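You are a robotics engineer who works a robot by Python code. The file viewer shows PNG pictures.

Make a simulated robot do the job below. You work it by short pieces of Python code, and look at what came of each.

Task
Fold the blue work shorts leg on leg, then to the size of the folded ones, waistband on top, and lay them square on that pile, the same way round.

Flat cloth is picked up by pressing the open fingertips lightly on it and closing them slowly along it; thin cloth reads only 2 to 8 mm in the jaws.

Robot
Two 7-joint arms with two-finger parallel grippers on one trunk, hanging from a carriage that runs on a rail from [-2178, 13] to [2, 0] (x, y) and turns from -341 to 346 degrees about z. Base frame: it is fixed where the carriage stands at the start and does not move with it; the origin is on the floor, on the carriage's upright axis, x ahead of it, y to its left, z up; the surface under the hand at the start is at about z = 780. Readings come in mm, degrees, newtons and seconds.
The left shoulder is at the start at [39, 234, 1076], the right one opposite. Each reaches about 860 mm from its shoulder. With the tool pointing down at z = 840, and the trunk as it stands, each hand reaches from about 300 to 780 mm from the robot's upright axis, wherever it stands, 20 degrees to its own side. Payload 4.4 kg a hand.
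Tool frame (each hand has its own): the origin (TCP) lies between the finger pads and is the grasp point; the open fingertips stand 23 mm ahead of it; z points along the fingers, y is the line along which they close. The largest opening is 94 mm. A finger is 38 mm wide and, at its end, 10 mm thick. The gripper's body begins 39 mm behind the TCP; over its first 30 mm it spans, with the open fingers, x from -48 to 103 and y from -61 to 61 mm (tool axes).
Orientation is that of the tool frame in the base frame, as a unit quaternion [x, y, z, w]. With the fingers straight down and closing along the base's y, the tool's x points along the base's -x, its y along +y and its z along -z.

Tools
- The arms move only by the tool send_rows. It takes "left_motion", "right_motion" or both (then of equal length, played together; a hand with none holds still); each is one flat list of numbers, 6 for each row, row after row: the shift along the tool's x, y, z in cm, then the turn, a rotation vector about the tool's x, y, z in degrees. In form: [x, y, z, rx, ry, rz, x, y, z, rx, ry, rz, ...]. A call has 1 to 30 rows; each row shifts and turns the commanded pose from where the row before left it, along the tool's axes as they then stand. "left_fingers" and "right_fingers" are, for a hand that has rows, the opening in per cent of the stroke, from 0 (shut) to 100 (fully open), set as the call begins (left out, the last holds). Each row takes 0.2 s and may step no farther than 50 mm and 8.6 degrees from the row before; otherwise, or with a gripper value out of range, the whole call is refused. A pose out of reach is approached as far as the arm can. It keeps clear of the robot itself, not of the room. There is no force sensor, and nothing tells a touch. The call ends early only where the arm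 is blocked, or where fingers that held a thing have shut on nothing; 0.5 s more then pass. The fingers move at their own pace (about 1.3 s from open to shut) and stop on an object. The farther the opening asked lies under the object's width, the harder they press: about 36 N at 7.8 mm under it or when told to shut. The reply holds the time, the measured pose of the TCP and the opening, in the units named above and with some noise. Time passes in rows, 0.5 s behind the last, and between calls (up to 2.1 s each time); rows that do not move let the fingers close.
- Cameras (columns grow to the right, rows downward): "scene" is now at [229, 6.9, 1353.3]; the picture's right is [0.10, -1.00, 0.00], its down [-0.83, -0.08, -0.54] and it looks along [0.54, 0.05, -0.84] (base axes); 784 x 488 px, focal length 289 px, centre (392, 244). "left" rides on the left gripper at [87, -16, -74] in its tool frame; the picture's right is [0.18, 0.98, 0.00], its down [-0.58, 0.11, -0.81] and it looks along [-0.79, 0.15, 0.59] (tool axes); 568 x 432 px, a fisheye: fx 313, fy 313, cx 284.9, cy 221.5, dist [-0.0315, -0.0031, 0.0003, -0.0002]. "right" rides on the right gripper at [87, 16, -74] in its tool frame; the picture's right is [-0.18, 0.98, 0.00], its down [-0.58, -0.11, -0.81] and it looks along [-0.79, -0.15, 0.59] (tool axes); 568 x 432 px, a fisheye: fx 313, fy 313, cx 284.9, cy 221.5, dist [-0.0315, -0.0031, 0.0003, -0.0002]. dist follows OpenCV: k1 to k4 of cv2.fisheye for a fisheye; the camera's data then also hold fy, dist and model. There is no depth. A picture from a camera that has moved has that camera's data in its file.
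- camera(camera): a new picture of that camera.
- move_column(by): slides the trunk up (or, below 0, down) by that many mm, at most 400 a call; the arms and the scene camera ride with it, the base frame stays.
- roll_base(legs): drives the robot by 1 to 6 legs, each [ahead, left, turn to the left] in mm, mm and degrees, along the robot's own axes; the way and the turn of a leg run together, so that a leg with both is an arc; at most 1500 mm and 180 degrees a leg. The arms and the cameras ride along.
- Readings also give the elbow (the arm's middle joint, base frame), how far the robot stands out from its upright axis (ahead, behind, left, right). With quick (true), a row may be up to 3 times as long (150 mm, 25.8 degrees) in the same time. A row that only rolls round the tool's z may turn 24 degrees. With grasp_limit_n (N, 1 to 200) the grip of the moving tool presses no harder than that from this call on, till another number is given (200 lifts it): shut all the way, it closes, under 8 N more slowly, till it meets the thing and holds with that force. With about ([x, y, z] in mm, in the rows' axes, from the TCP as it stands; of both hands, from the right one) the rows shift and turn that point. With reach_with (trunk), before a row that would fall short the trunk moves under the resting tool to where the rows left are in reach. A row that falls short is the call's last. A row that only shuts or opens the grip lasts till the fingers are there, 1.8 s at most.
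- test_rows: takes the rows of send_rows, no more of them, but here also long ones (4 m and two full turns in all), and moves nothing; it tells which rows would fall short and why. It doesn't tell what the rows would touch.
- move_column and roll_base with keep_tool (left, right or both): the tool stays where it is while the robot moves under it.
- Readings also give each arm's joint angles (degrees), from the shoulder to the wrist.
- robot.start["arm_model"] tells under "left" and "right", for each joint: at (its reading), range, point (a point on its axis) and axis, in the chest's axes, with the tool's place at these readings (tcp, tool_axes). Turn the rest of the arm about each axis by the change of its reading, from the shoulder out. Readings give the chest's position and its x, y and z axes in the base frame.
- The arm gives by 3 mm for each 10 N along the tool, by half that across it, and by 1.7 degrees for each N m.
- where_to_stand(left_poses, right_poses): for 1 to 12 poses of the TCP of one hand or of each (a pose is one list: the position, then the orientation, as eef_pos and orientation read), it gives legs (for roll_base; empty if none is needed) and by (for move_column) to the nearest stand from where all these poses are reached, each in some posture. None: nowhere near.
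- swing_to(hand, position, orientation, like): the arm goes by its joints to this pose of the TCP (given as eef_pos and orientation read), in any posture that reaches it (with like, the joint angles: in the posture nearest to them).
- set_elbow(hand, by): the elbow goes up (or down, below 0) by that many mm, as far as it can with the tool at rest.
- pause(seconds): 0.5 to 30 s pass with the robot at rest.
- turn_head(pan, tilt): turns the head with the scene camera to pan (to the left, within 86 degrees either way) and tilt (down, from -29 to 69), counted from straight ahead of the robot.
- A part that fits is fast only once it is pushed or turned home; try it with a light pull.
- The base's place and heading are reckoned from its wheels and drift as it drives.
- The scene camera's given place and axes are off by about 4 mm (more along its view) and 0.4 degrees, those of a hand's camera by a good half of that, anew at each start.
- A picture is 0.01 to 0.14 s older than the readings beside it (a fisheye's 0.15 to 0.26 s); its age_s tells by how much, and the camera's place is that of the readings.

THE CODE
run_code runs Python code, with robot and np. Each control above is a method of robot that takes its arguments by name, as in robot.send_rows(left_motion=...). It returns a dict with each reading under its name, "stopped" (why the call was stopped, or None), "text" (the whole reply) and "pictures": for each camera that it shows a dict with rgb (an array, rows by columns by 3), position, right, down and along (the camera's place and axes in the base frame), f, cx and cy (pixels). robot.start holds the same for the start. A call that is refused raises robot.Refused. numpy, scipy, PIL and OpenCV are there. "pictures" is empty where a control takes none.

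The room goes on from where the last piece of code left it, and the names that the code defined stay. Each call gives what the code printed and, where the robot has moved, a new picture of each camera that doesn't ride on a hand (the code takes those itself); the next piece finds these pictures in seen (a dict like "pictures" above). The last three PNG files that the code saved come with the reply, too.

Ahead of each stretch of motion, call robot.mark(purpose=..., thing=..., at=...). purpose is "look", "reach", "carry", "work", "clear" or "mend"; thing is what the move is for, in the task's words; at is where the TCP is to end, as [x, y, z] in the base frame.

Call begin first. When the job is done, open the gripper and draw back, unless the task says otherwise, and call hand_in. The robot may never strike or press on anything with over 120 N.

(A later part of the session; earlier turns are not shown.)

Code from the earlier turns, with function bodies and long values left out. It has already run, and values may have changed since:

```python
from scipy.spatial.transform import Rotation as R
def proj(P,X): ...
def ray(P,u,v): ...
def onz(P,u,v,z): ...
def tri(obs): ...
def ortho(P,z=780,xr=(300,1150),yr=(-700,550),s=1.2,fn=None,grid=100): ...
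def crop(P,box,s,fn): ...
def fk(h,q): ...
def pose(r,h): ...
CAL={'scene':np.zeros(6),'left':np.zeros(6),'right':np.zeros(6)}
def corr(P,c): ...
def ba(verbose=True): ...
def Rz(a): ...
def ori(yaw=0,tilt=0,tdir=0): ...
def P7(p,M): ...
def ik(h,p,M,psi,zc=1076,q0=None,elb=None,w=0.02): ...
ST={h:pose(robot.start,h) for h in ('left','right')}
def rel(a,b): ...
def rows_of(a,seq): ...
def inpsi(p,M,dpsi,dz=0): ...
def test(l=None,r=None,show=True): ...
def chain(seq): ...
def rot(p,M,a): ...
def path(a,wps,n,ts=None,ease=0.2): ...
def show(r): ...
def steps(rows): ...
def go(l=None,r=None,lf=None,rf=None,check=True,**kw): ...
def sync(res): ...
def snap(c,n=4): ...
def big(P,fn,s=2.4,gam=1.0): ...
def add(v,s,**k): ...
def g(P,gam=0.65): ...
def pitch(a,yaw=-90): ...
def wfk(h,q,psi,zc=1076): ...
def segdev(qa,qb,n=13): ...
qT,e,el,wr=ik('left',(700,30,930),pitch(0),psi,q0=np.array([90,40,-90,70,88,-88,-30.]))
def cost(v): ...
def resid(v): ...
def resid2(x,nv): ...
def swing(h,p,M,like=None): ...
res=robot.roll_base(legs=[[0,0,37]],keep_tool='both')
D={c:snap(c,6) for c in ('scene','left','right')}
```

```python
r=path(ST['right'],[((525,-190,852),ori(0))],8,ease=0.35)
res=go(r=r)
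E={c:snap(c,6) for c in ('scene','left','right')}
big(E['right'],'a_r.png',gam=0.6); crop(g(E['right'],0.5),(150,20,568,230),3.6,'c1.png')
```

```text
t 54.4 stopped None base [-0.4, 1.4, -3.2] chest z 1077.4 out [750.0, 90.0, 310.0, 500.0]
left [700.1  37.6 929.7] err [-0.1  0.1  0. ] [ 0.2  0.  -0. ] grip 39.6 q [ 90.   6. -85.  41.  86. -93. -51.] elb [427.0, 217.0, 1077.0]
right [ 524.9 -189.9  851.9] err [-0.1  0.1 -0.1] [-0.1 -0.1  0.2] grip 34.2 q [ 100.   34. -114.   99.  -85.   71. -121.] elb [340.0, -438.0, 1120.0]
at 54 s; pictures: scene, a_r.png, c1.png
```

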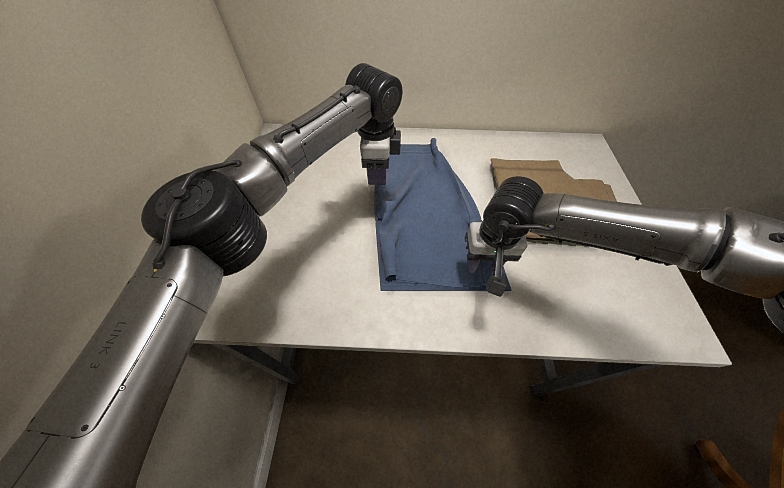

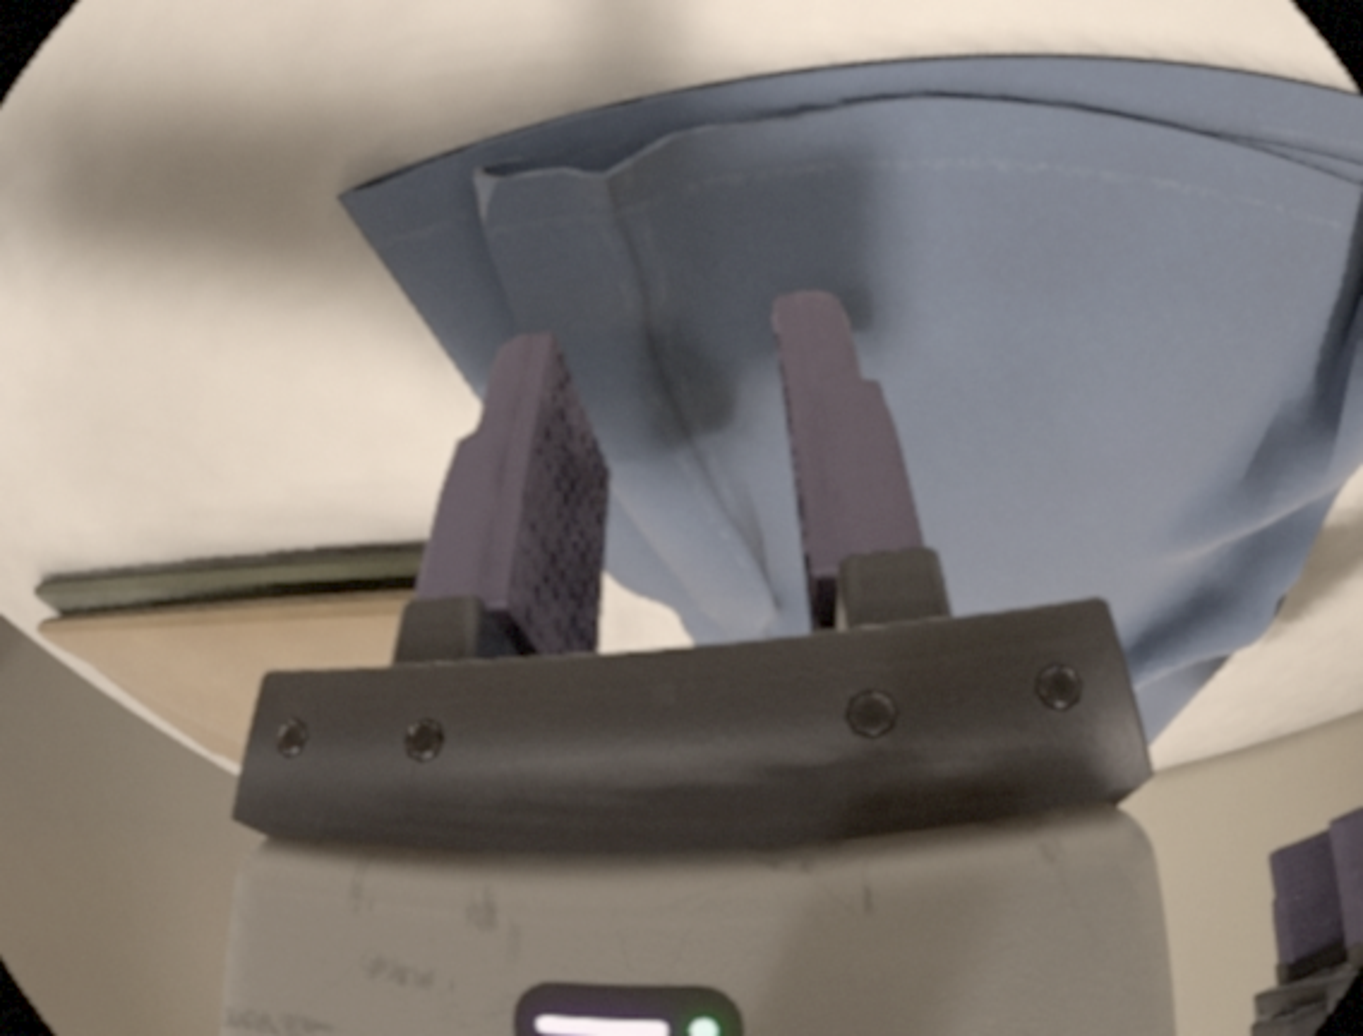

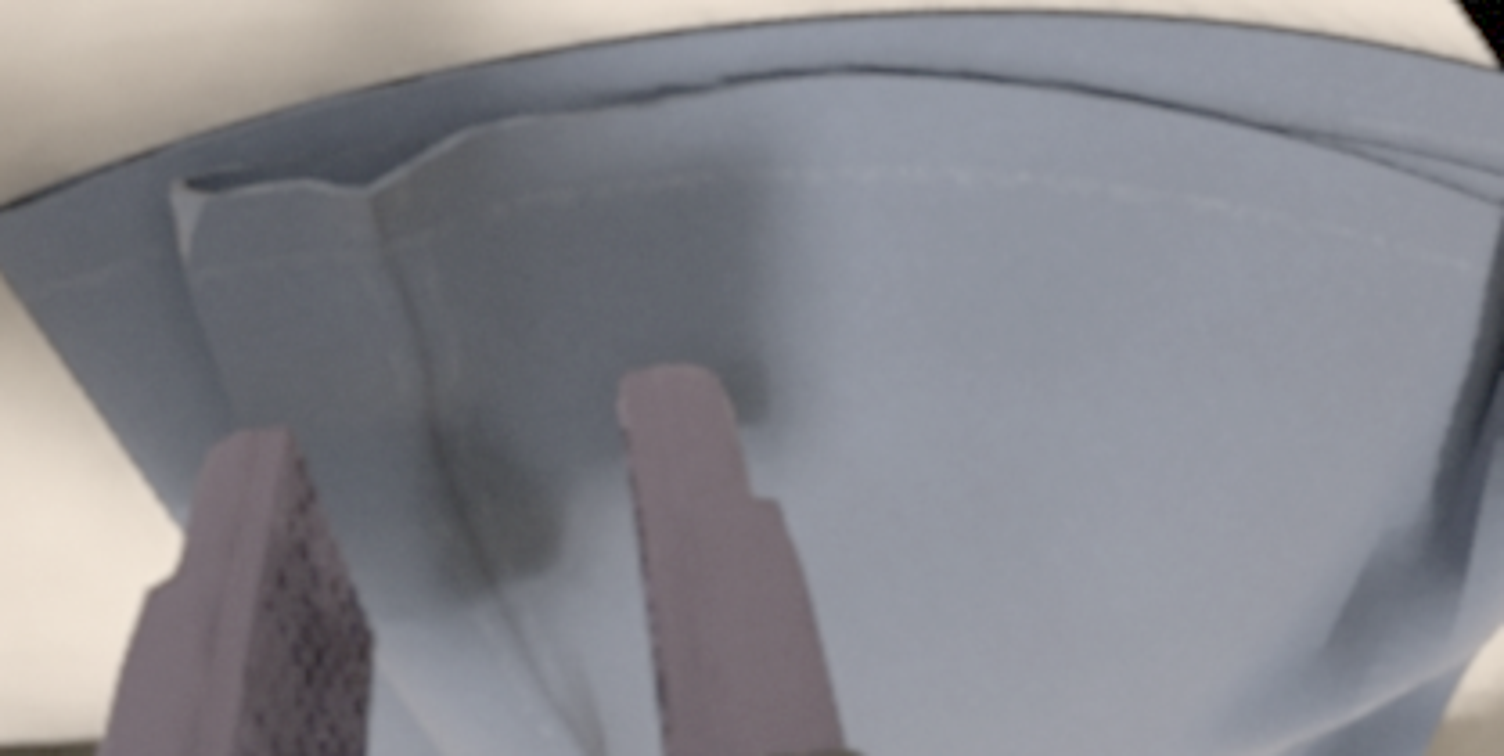

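```python
ortho(g(corr(E['right'],CAL['right'])),z=792,xr=(460,720),yr=(-300,-100),s=4,fn='o_r.png',grid=20)
robot.mark(purpose='mend',thing='rolled side seam of the upper leg of the blue work shorts',at=[550,-198,808])
SP=((550,-197,808.0),ori(4))
r=path(ST['right'],[((546,-196,828),ori(3)),SP],6,ease=0.5)
res=go(r=r)
F=snap('right',6); big(F,'a_r.png',gam=0.6)
print(F['position']-ST['right'][1]@np.array([87,16,-74]), E['right']['position']-ori(0)@np.array([87,16,-74]))
```

```text
t 55.9 stopped None base [-0.4, 1.4, -3.2] chest z 1077.4 out [750.0, 90.0, 310.0, 490.0]
left [700.1  37.5 929.7] err [-0.1  0.   0. ] [ 0.2  0.  -0. ] grip 39.6 q [ 90.   6. -85.  41.  86. -93. -51.] elb [427.0, 217.0, 1077.0]
right [ 550.1 -196.4  808.9] err [0.1 0.6 0.9] [-0.1  0.1 -0.2] grip 34.2 q [  94.   32. -114.   91.  -86.   68. -129.] elb [350.0, -425.0, 1091.0]
[ 550.20417595 -196.09221159  809.5       ] [ 524.7 -190.1  852.2]
at 56 s; pictures: scene, o_r.png, a_r.png
```

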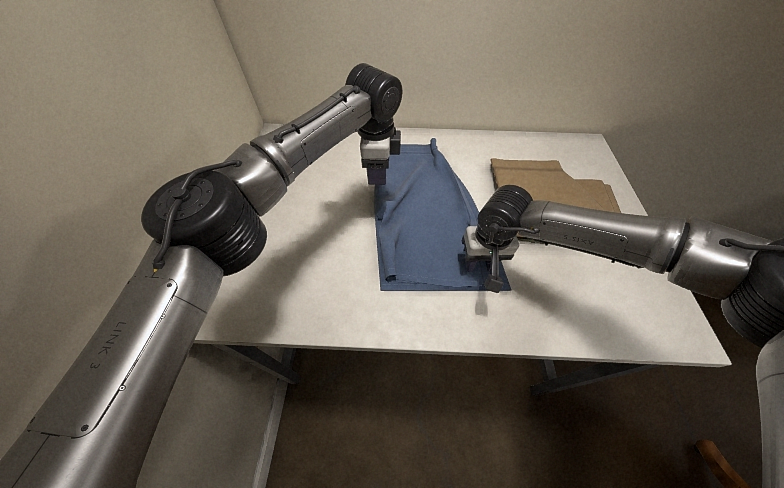

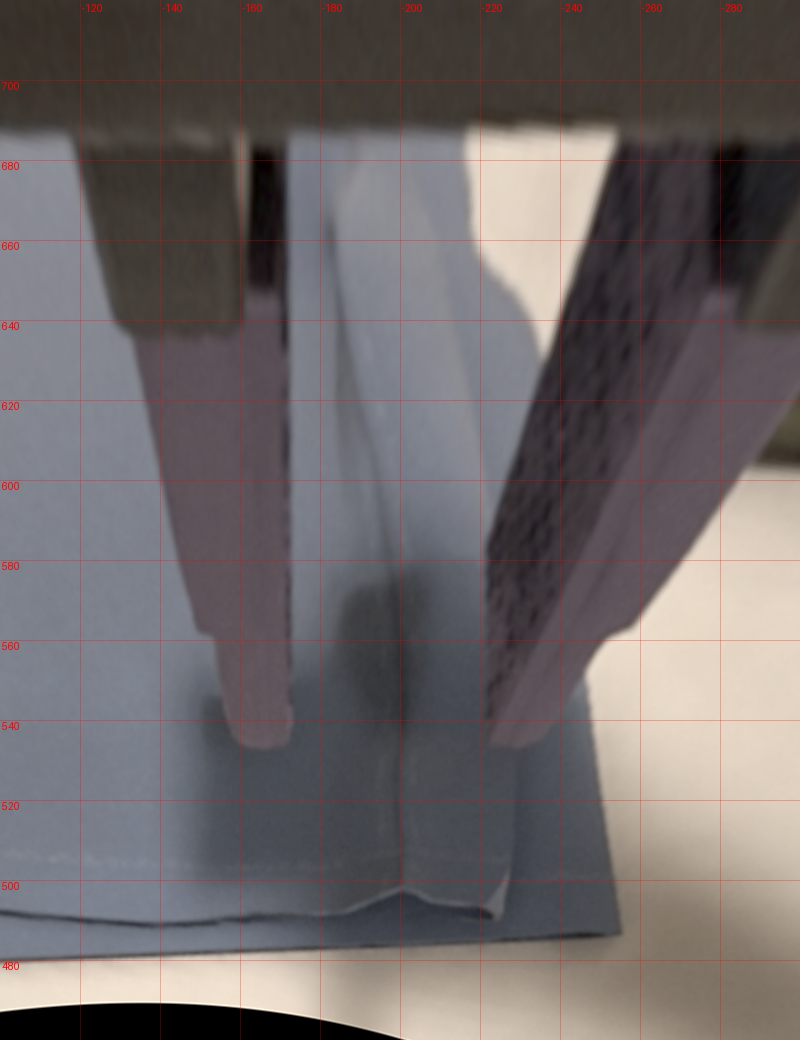

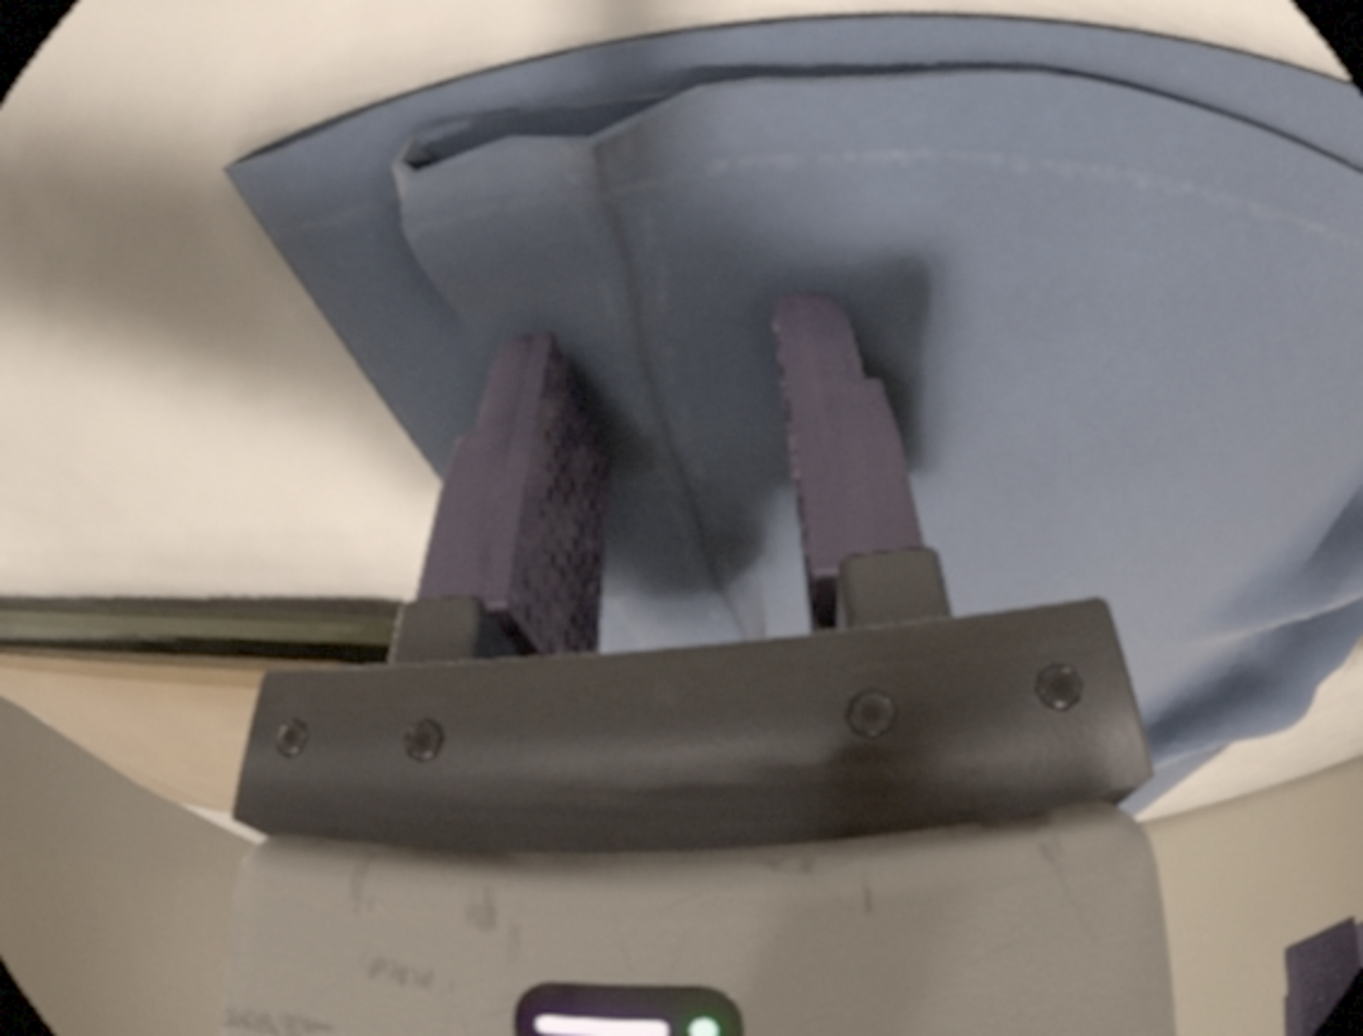

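```python
p=ST['right'][0]; M=ST['right'][1]
r=[(p+[0,-dy,dz],M) for dy,dz in ((4,0.3),(9,0.3),(13,0.3),(13,0.3),(13,0.3),(13,0.3),(14,5),(17,13),(21,20))]
res=go(r=r,rf=0)
F=snap('right',6); big(F,'a_r.png',gam=0.6)
S_=snap('scene',6); crop(g(S_),(330,125,560,315),6,'c1.png')
```

```text
t 58.1 stopped None base [-0.4, 1.4, -3.2] chest z 1077.3 out [750.0, 90.0, 310.0, 500.0]
left [700.1  37.7 929.8] err [-0.1  0.2  0.1] [ 0.2  0.  -0. ] grip 39.6 q [ 90.   6. -85.  41.  86. -93. -51.] elb [427.0, 217.0, 1077.0]
right [ 550.3 -217.3  827.9] err [ 0.3  0.7 -0.1] [0.2 0.  0.1] grip 2.3 q [  96.   35. -114.   92.  -85.   70. -132.] elb [339.0, -442.0, 1100.0]
at 58 s; pictures: scene, a_r.png, c1.png
```

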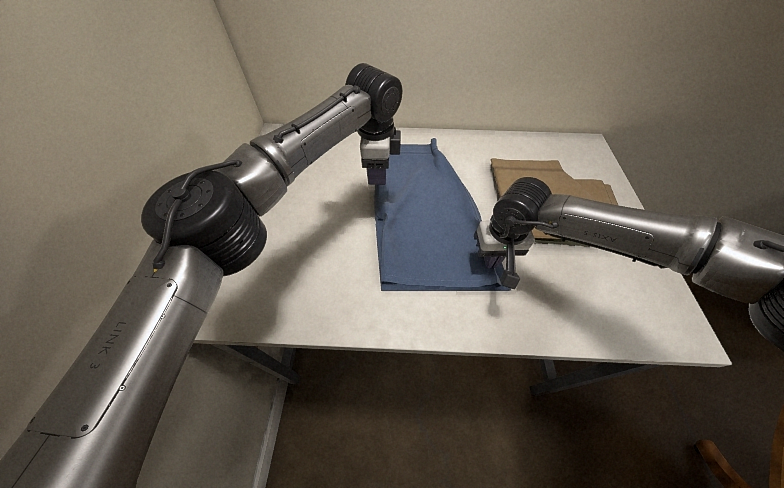

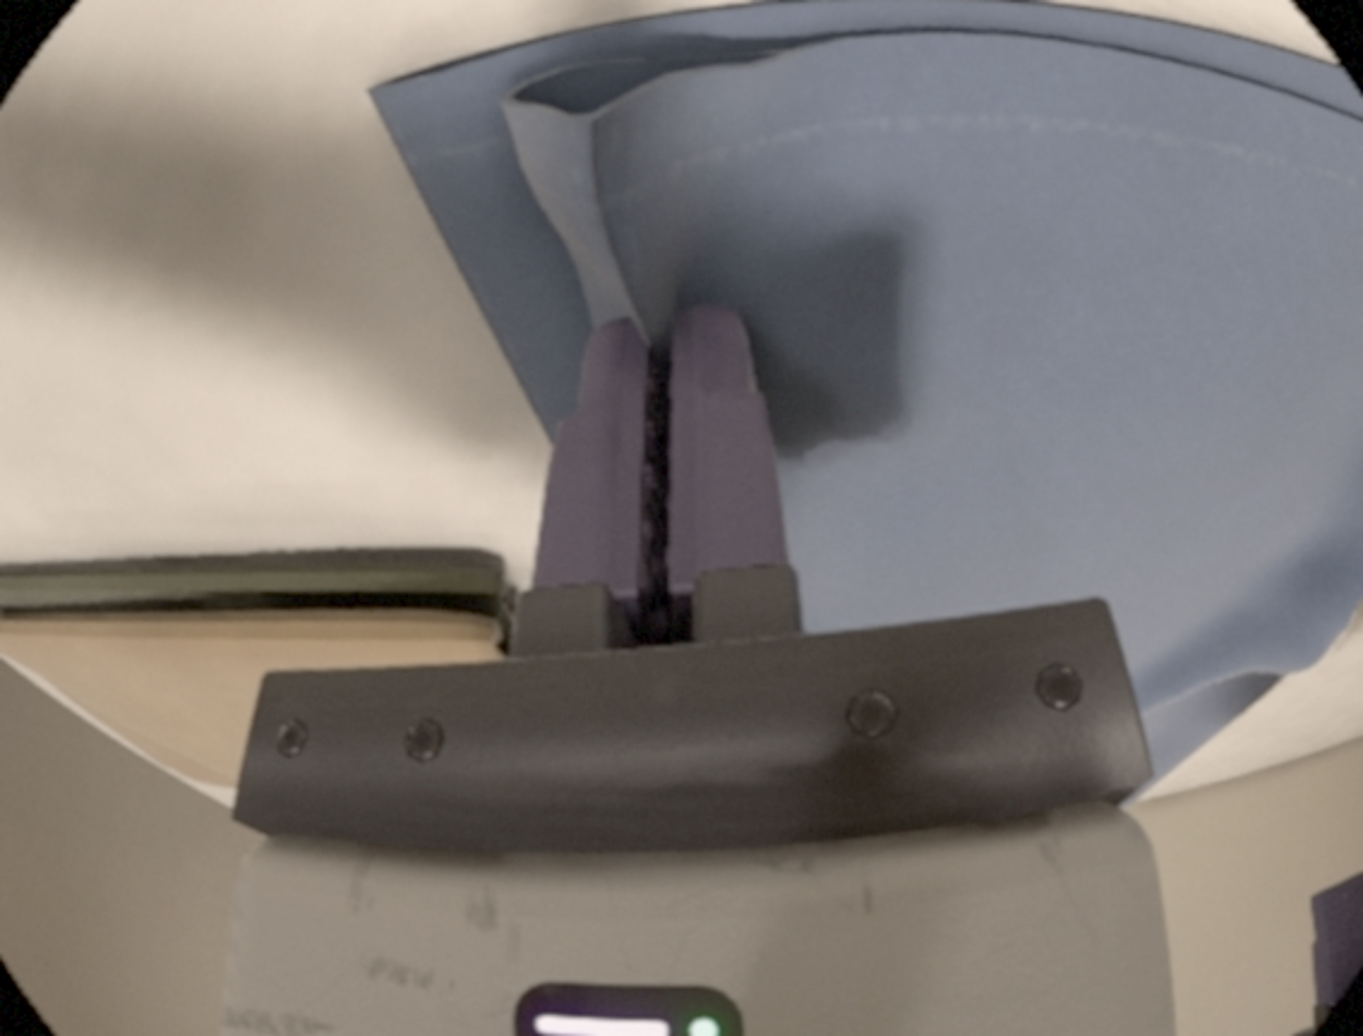

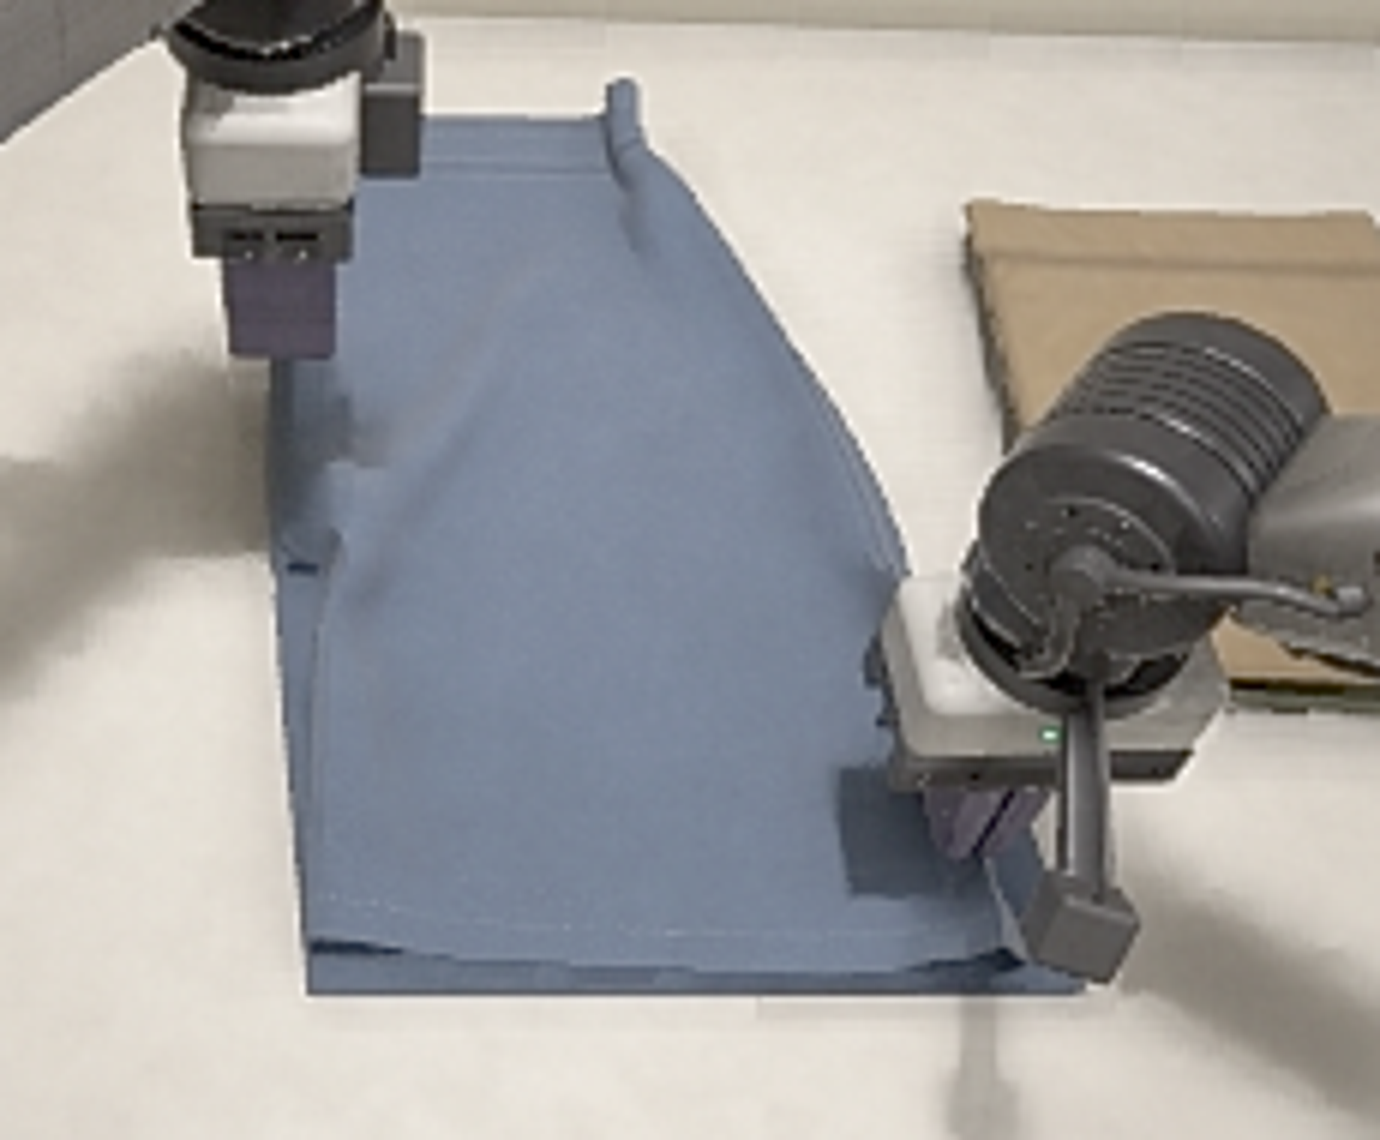

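```python
r=path(ST['right'],[((546,-232,824),ori(5,6,90)),((542,-243,814),ori(6,14,90))],6,ease=0.4)
res=go(r=r)
F=snap('right',6); big(F,'a_r.png',gam=0.6)
S_=snap('scene',6); crop(g(S_),(330,125,560,315),6,'c1.png')
```

```text
t 59.6 stopped None base [-0.4, 1.4, -3.2] chest z 1077.3 out [750.0, 90.0, 310.0, 550.0]
left [700.1  37.7 929.7] err [-0.1  0.2  0. ] [ 0.2  0.  -0. ] grip 39.6 q [ 90.   6. -85.  41.  86. -93. -51.] elb [427.0, 217.0, 1077.0]
right [ 542.2 -242.8  814.1] err [0.2 0.2 0.1] [ 0.1  0.1 -0.1] grip 2.3 q [  91.   43. -109.   93.  -79.   62. -144.] elb [307.0, -486.0, 1072.0]
at 60 s; pictures: scene, a_r.png, c1.png
```

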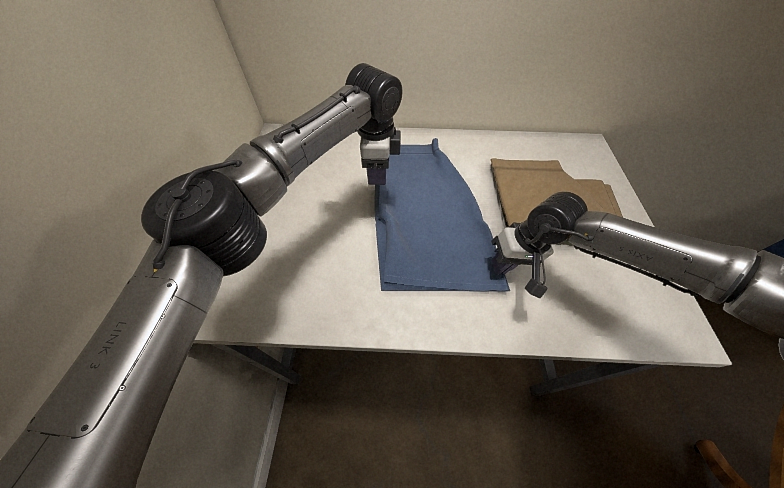

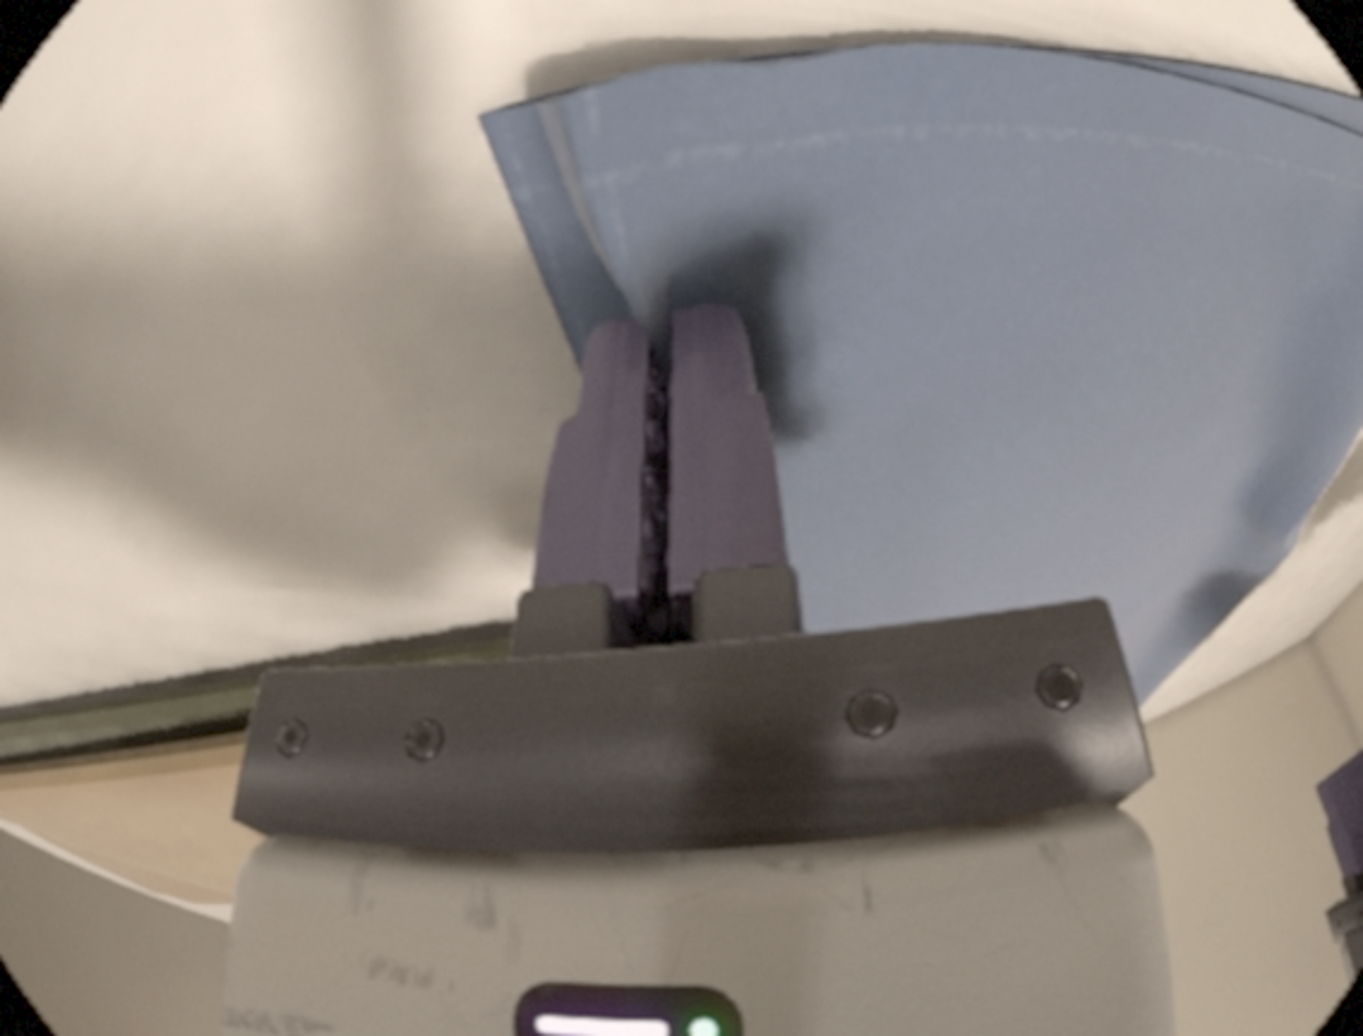

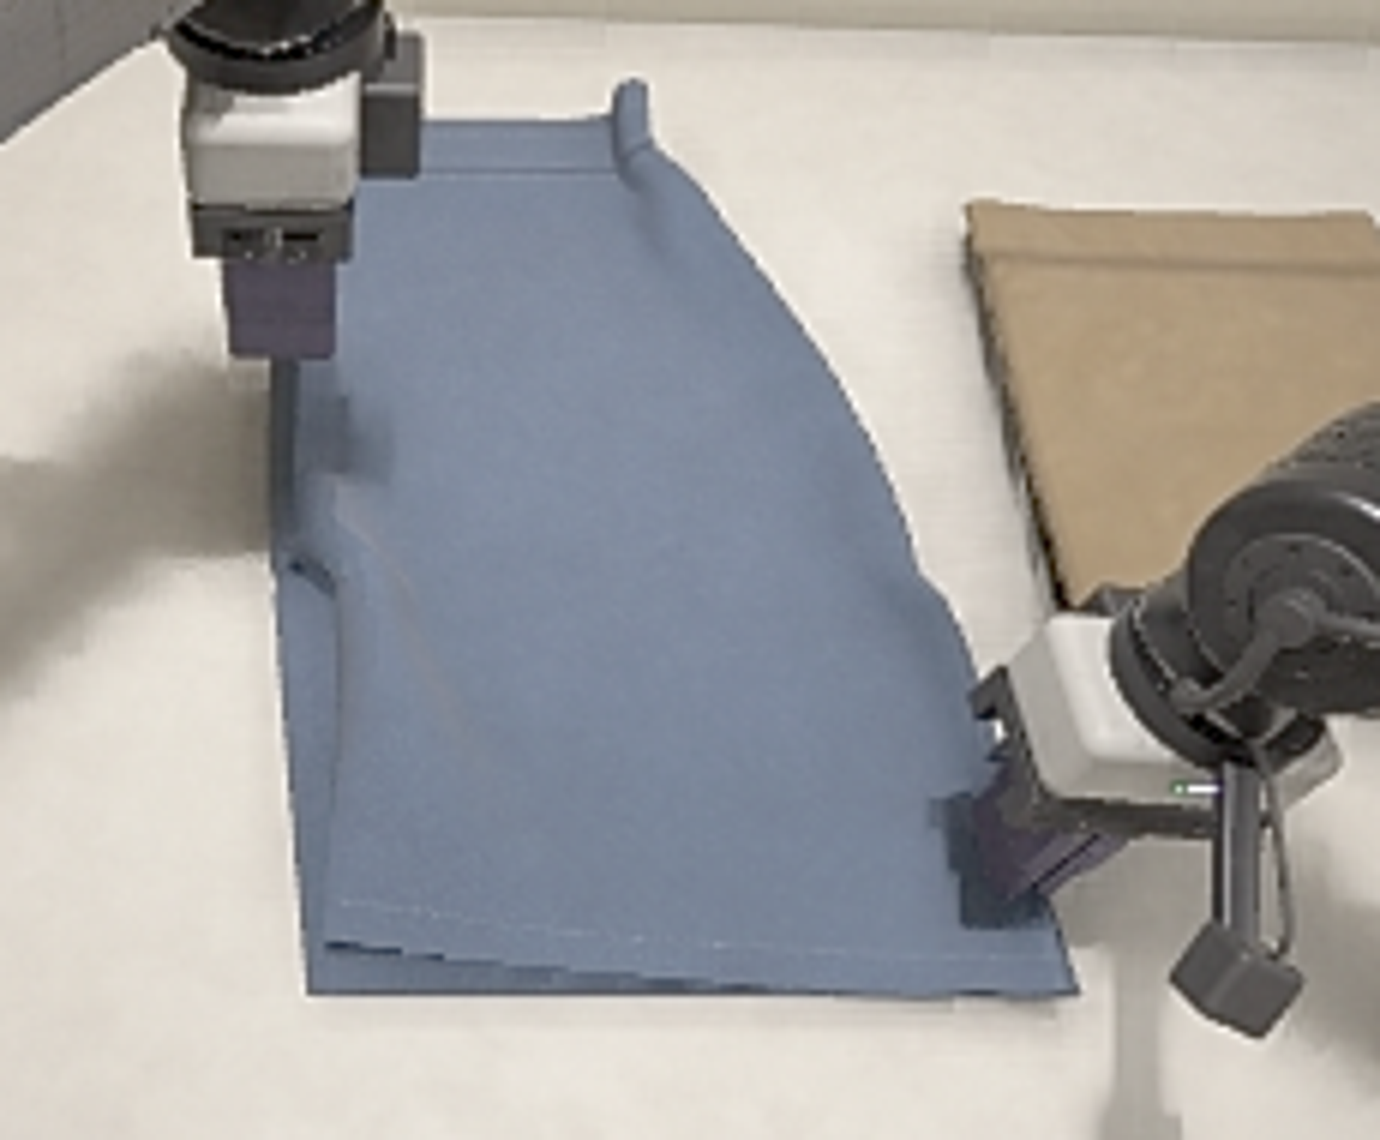

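```python
robot.mark(purpose='reach',thing='cross-fold line of the blue work shorts',at=[696,-190,808])
a0=ST['right']
rel1=path(a0,[((542,-245,819),ori(6,11,90)),((544,-246,835),ori(3,5,90)),((555,-243,862),ori(-15))],5,ts=[2,3.5,5],ease=0)
ys=[-15-255*u for u in np.cumsum([0.7,1,1,1,1,1,1,1,1,1,0.9,0.6,0.3])/11.5]
ps=path(rel1[-1],[((625,-220,885),ori(0)),((690,-192,868),ori(0))],13,ease=0.0,ts=[5.5,13])
r=rel1+[(p[0],ori(y+2.5*(i+1)/13)) for i,(p,y) in enumerate(zip(ps,ys))]
l=path(ST['left'],[((690,16,868),ori(-87.5))],len(r),ease=0.4)
print(steps(rows_of(ST['right'],r)),ys[-1])
res=go(l,r,lf=100,rf=100,quick=True)
G={c:snap(c,6) for c in ('scene','left','right')}
big(G['right'],'a_r.png',gam=0.7); big(G['left'],'a_l.png',gam=0.7)
ortho(g(corr(G['scene'],CAL['scene'])),z=787,xr=(440,1000),yr=(-330,130),s=2.2,fn='o_s.png',grid=50)
```

```text
(np.float64(21.48538990712857), np.float64(21.981605351170586)) -270.0
t 63.6 stopped None base [-0.4, 1.4, -3.2] chest z 1077.5 out [760.0, 90.0, 300.0, 360.0]
left [689.6  15.9 867.8] err [-0.4 -0.1 -0.2] [ 0.1 -0.1 -0.2] grip 93.9 q [ 84.   4. -86.  42.  83. -88. -46.] elb [425.0, 207.0, 1042.0]
right [ 689.5 -191.   867.2] err [-0.5  1.  -0.8] [ 0.2  0.1 -0.1] grip 93.5 q [  98.   11. -125.   47.  -60.   72.  113.] elb [394.0, -303.0, 1113.0]
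at 64 s; pictures: scene, a_r.png, a_l.png, o_s.png
```

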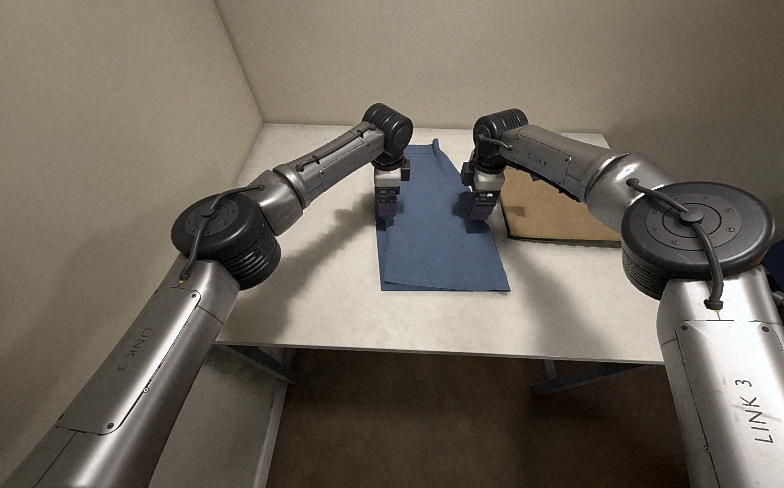

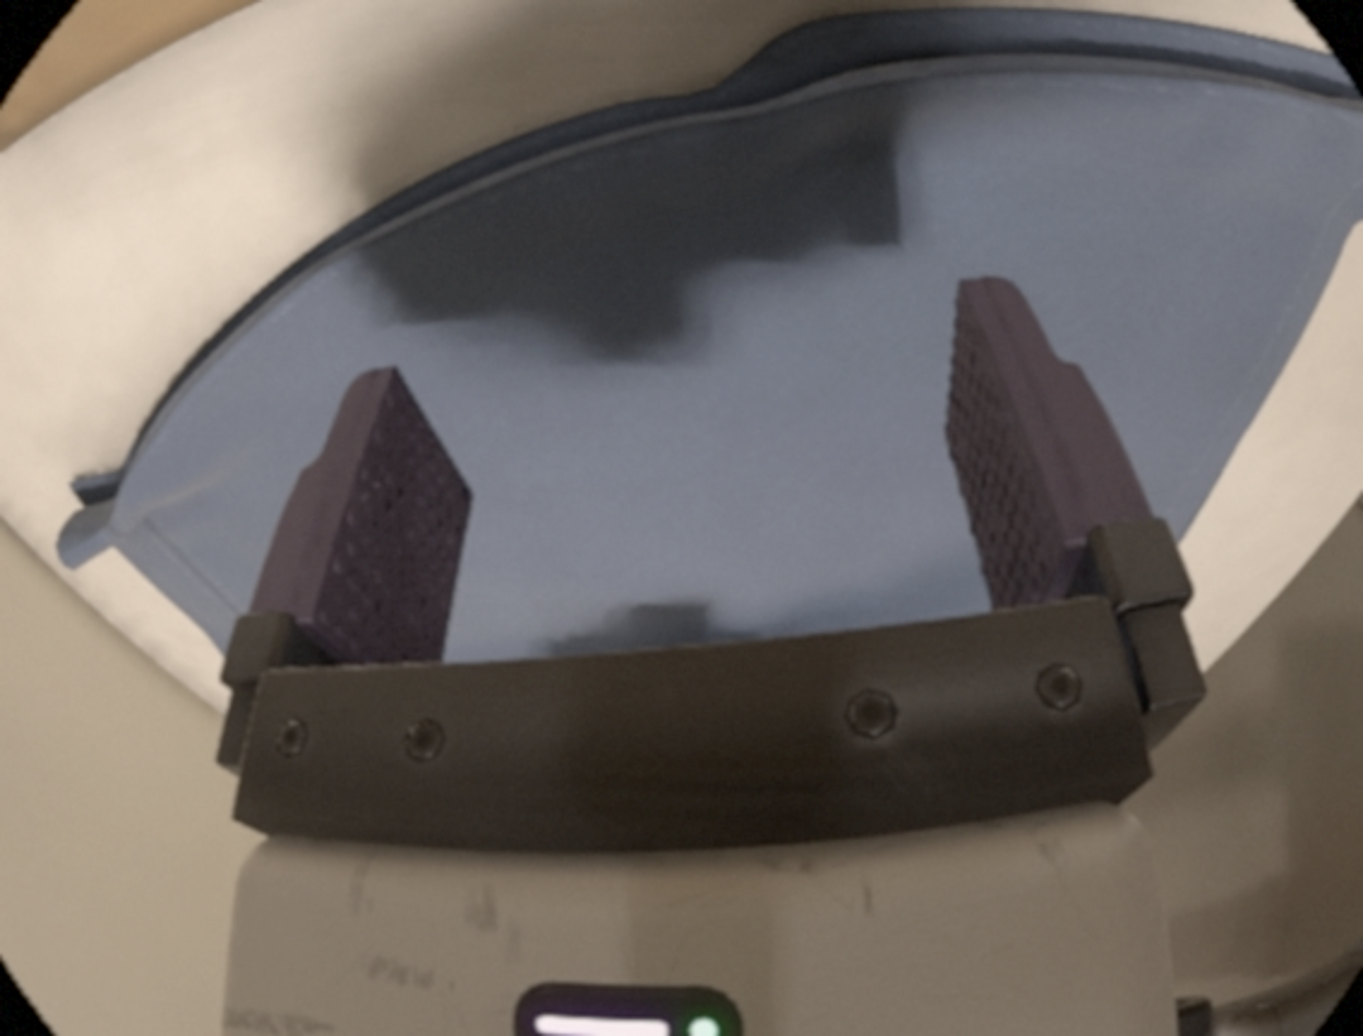

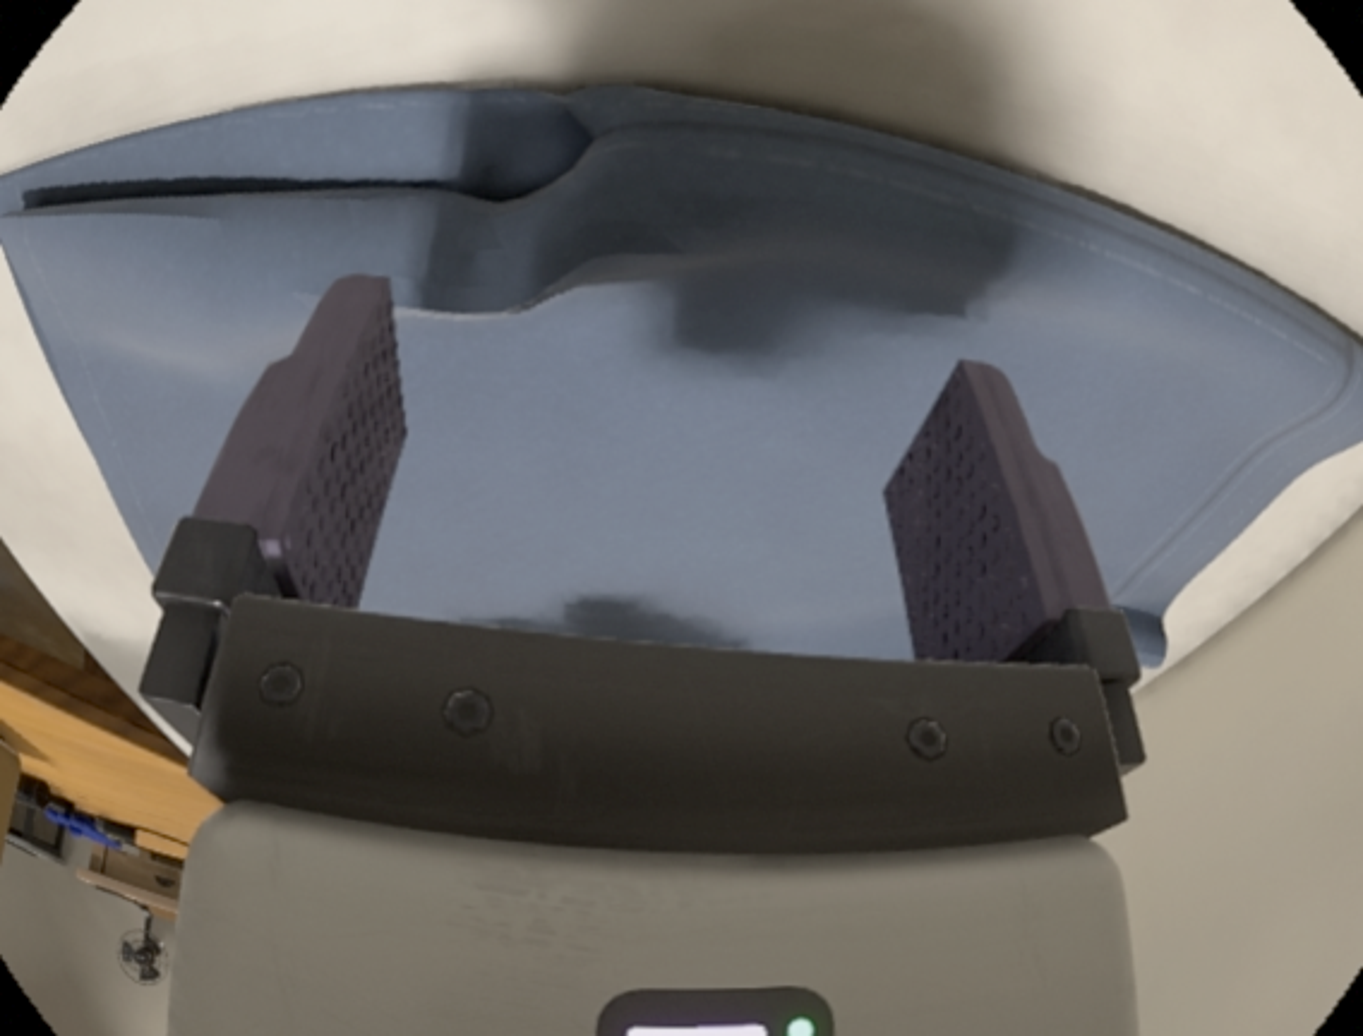

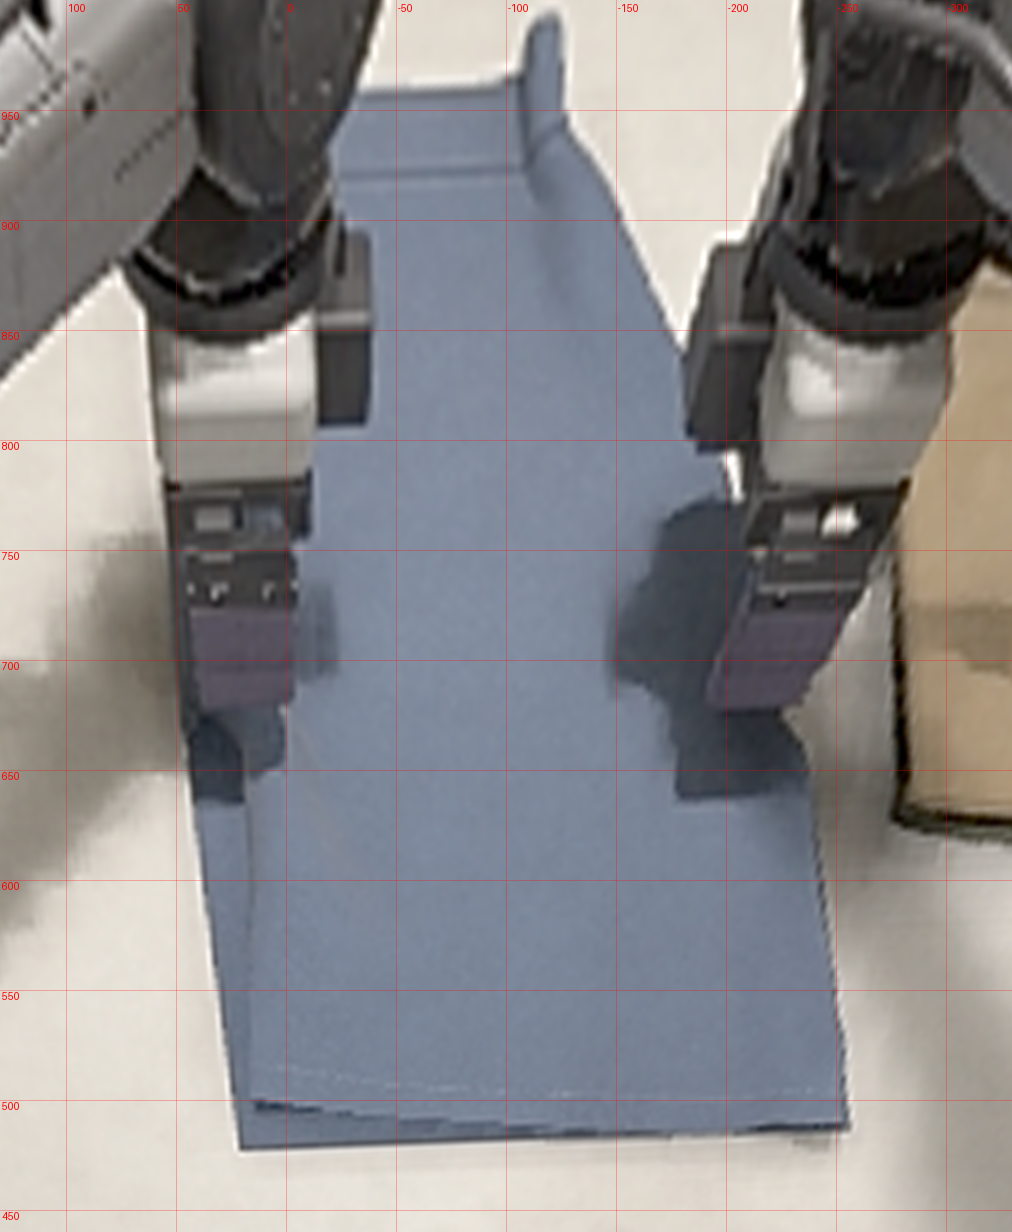

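```python
ortho(g(corr(G['left'],CAL['left'])),z=784,xr=(560,1000),yr=(-100,100),s=2.6,fn='o_l.png',grid=20)
ortho(g(corr(G['right'],CAL['right'])),z=784,xr=(560,1000),yr=(-300,-80),s=2.6,fn='o_r.png',grid=20)
ortho(g(corr(D['left'],CAL['left'])),z=784,xr=(440,1000),yr=(-260,100),s=2.2,fn='o_l2.png',grid=50)
```

```text
at 64 s; pictures: o_l.png, o_r.png, o_l2.png
```

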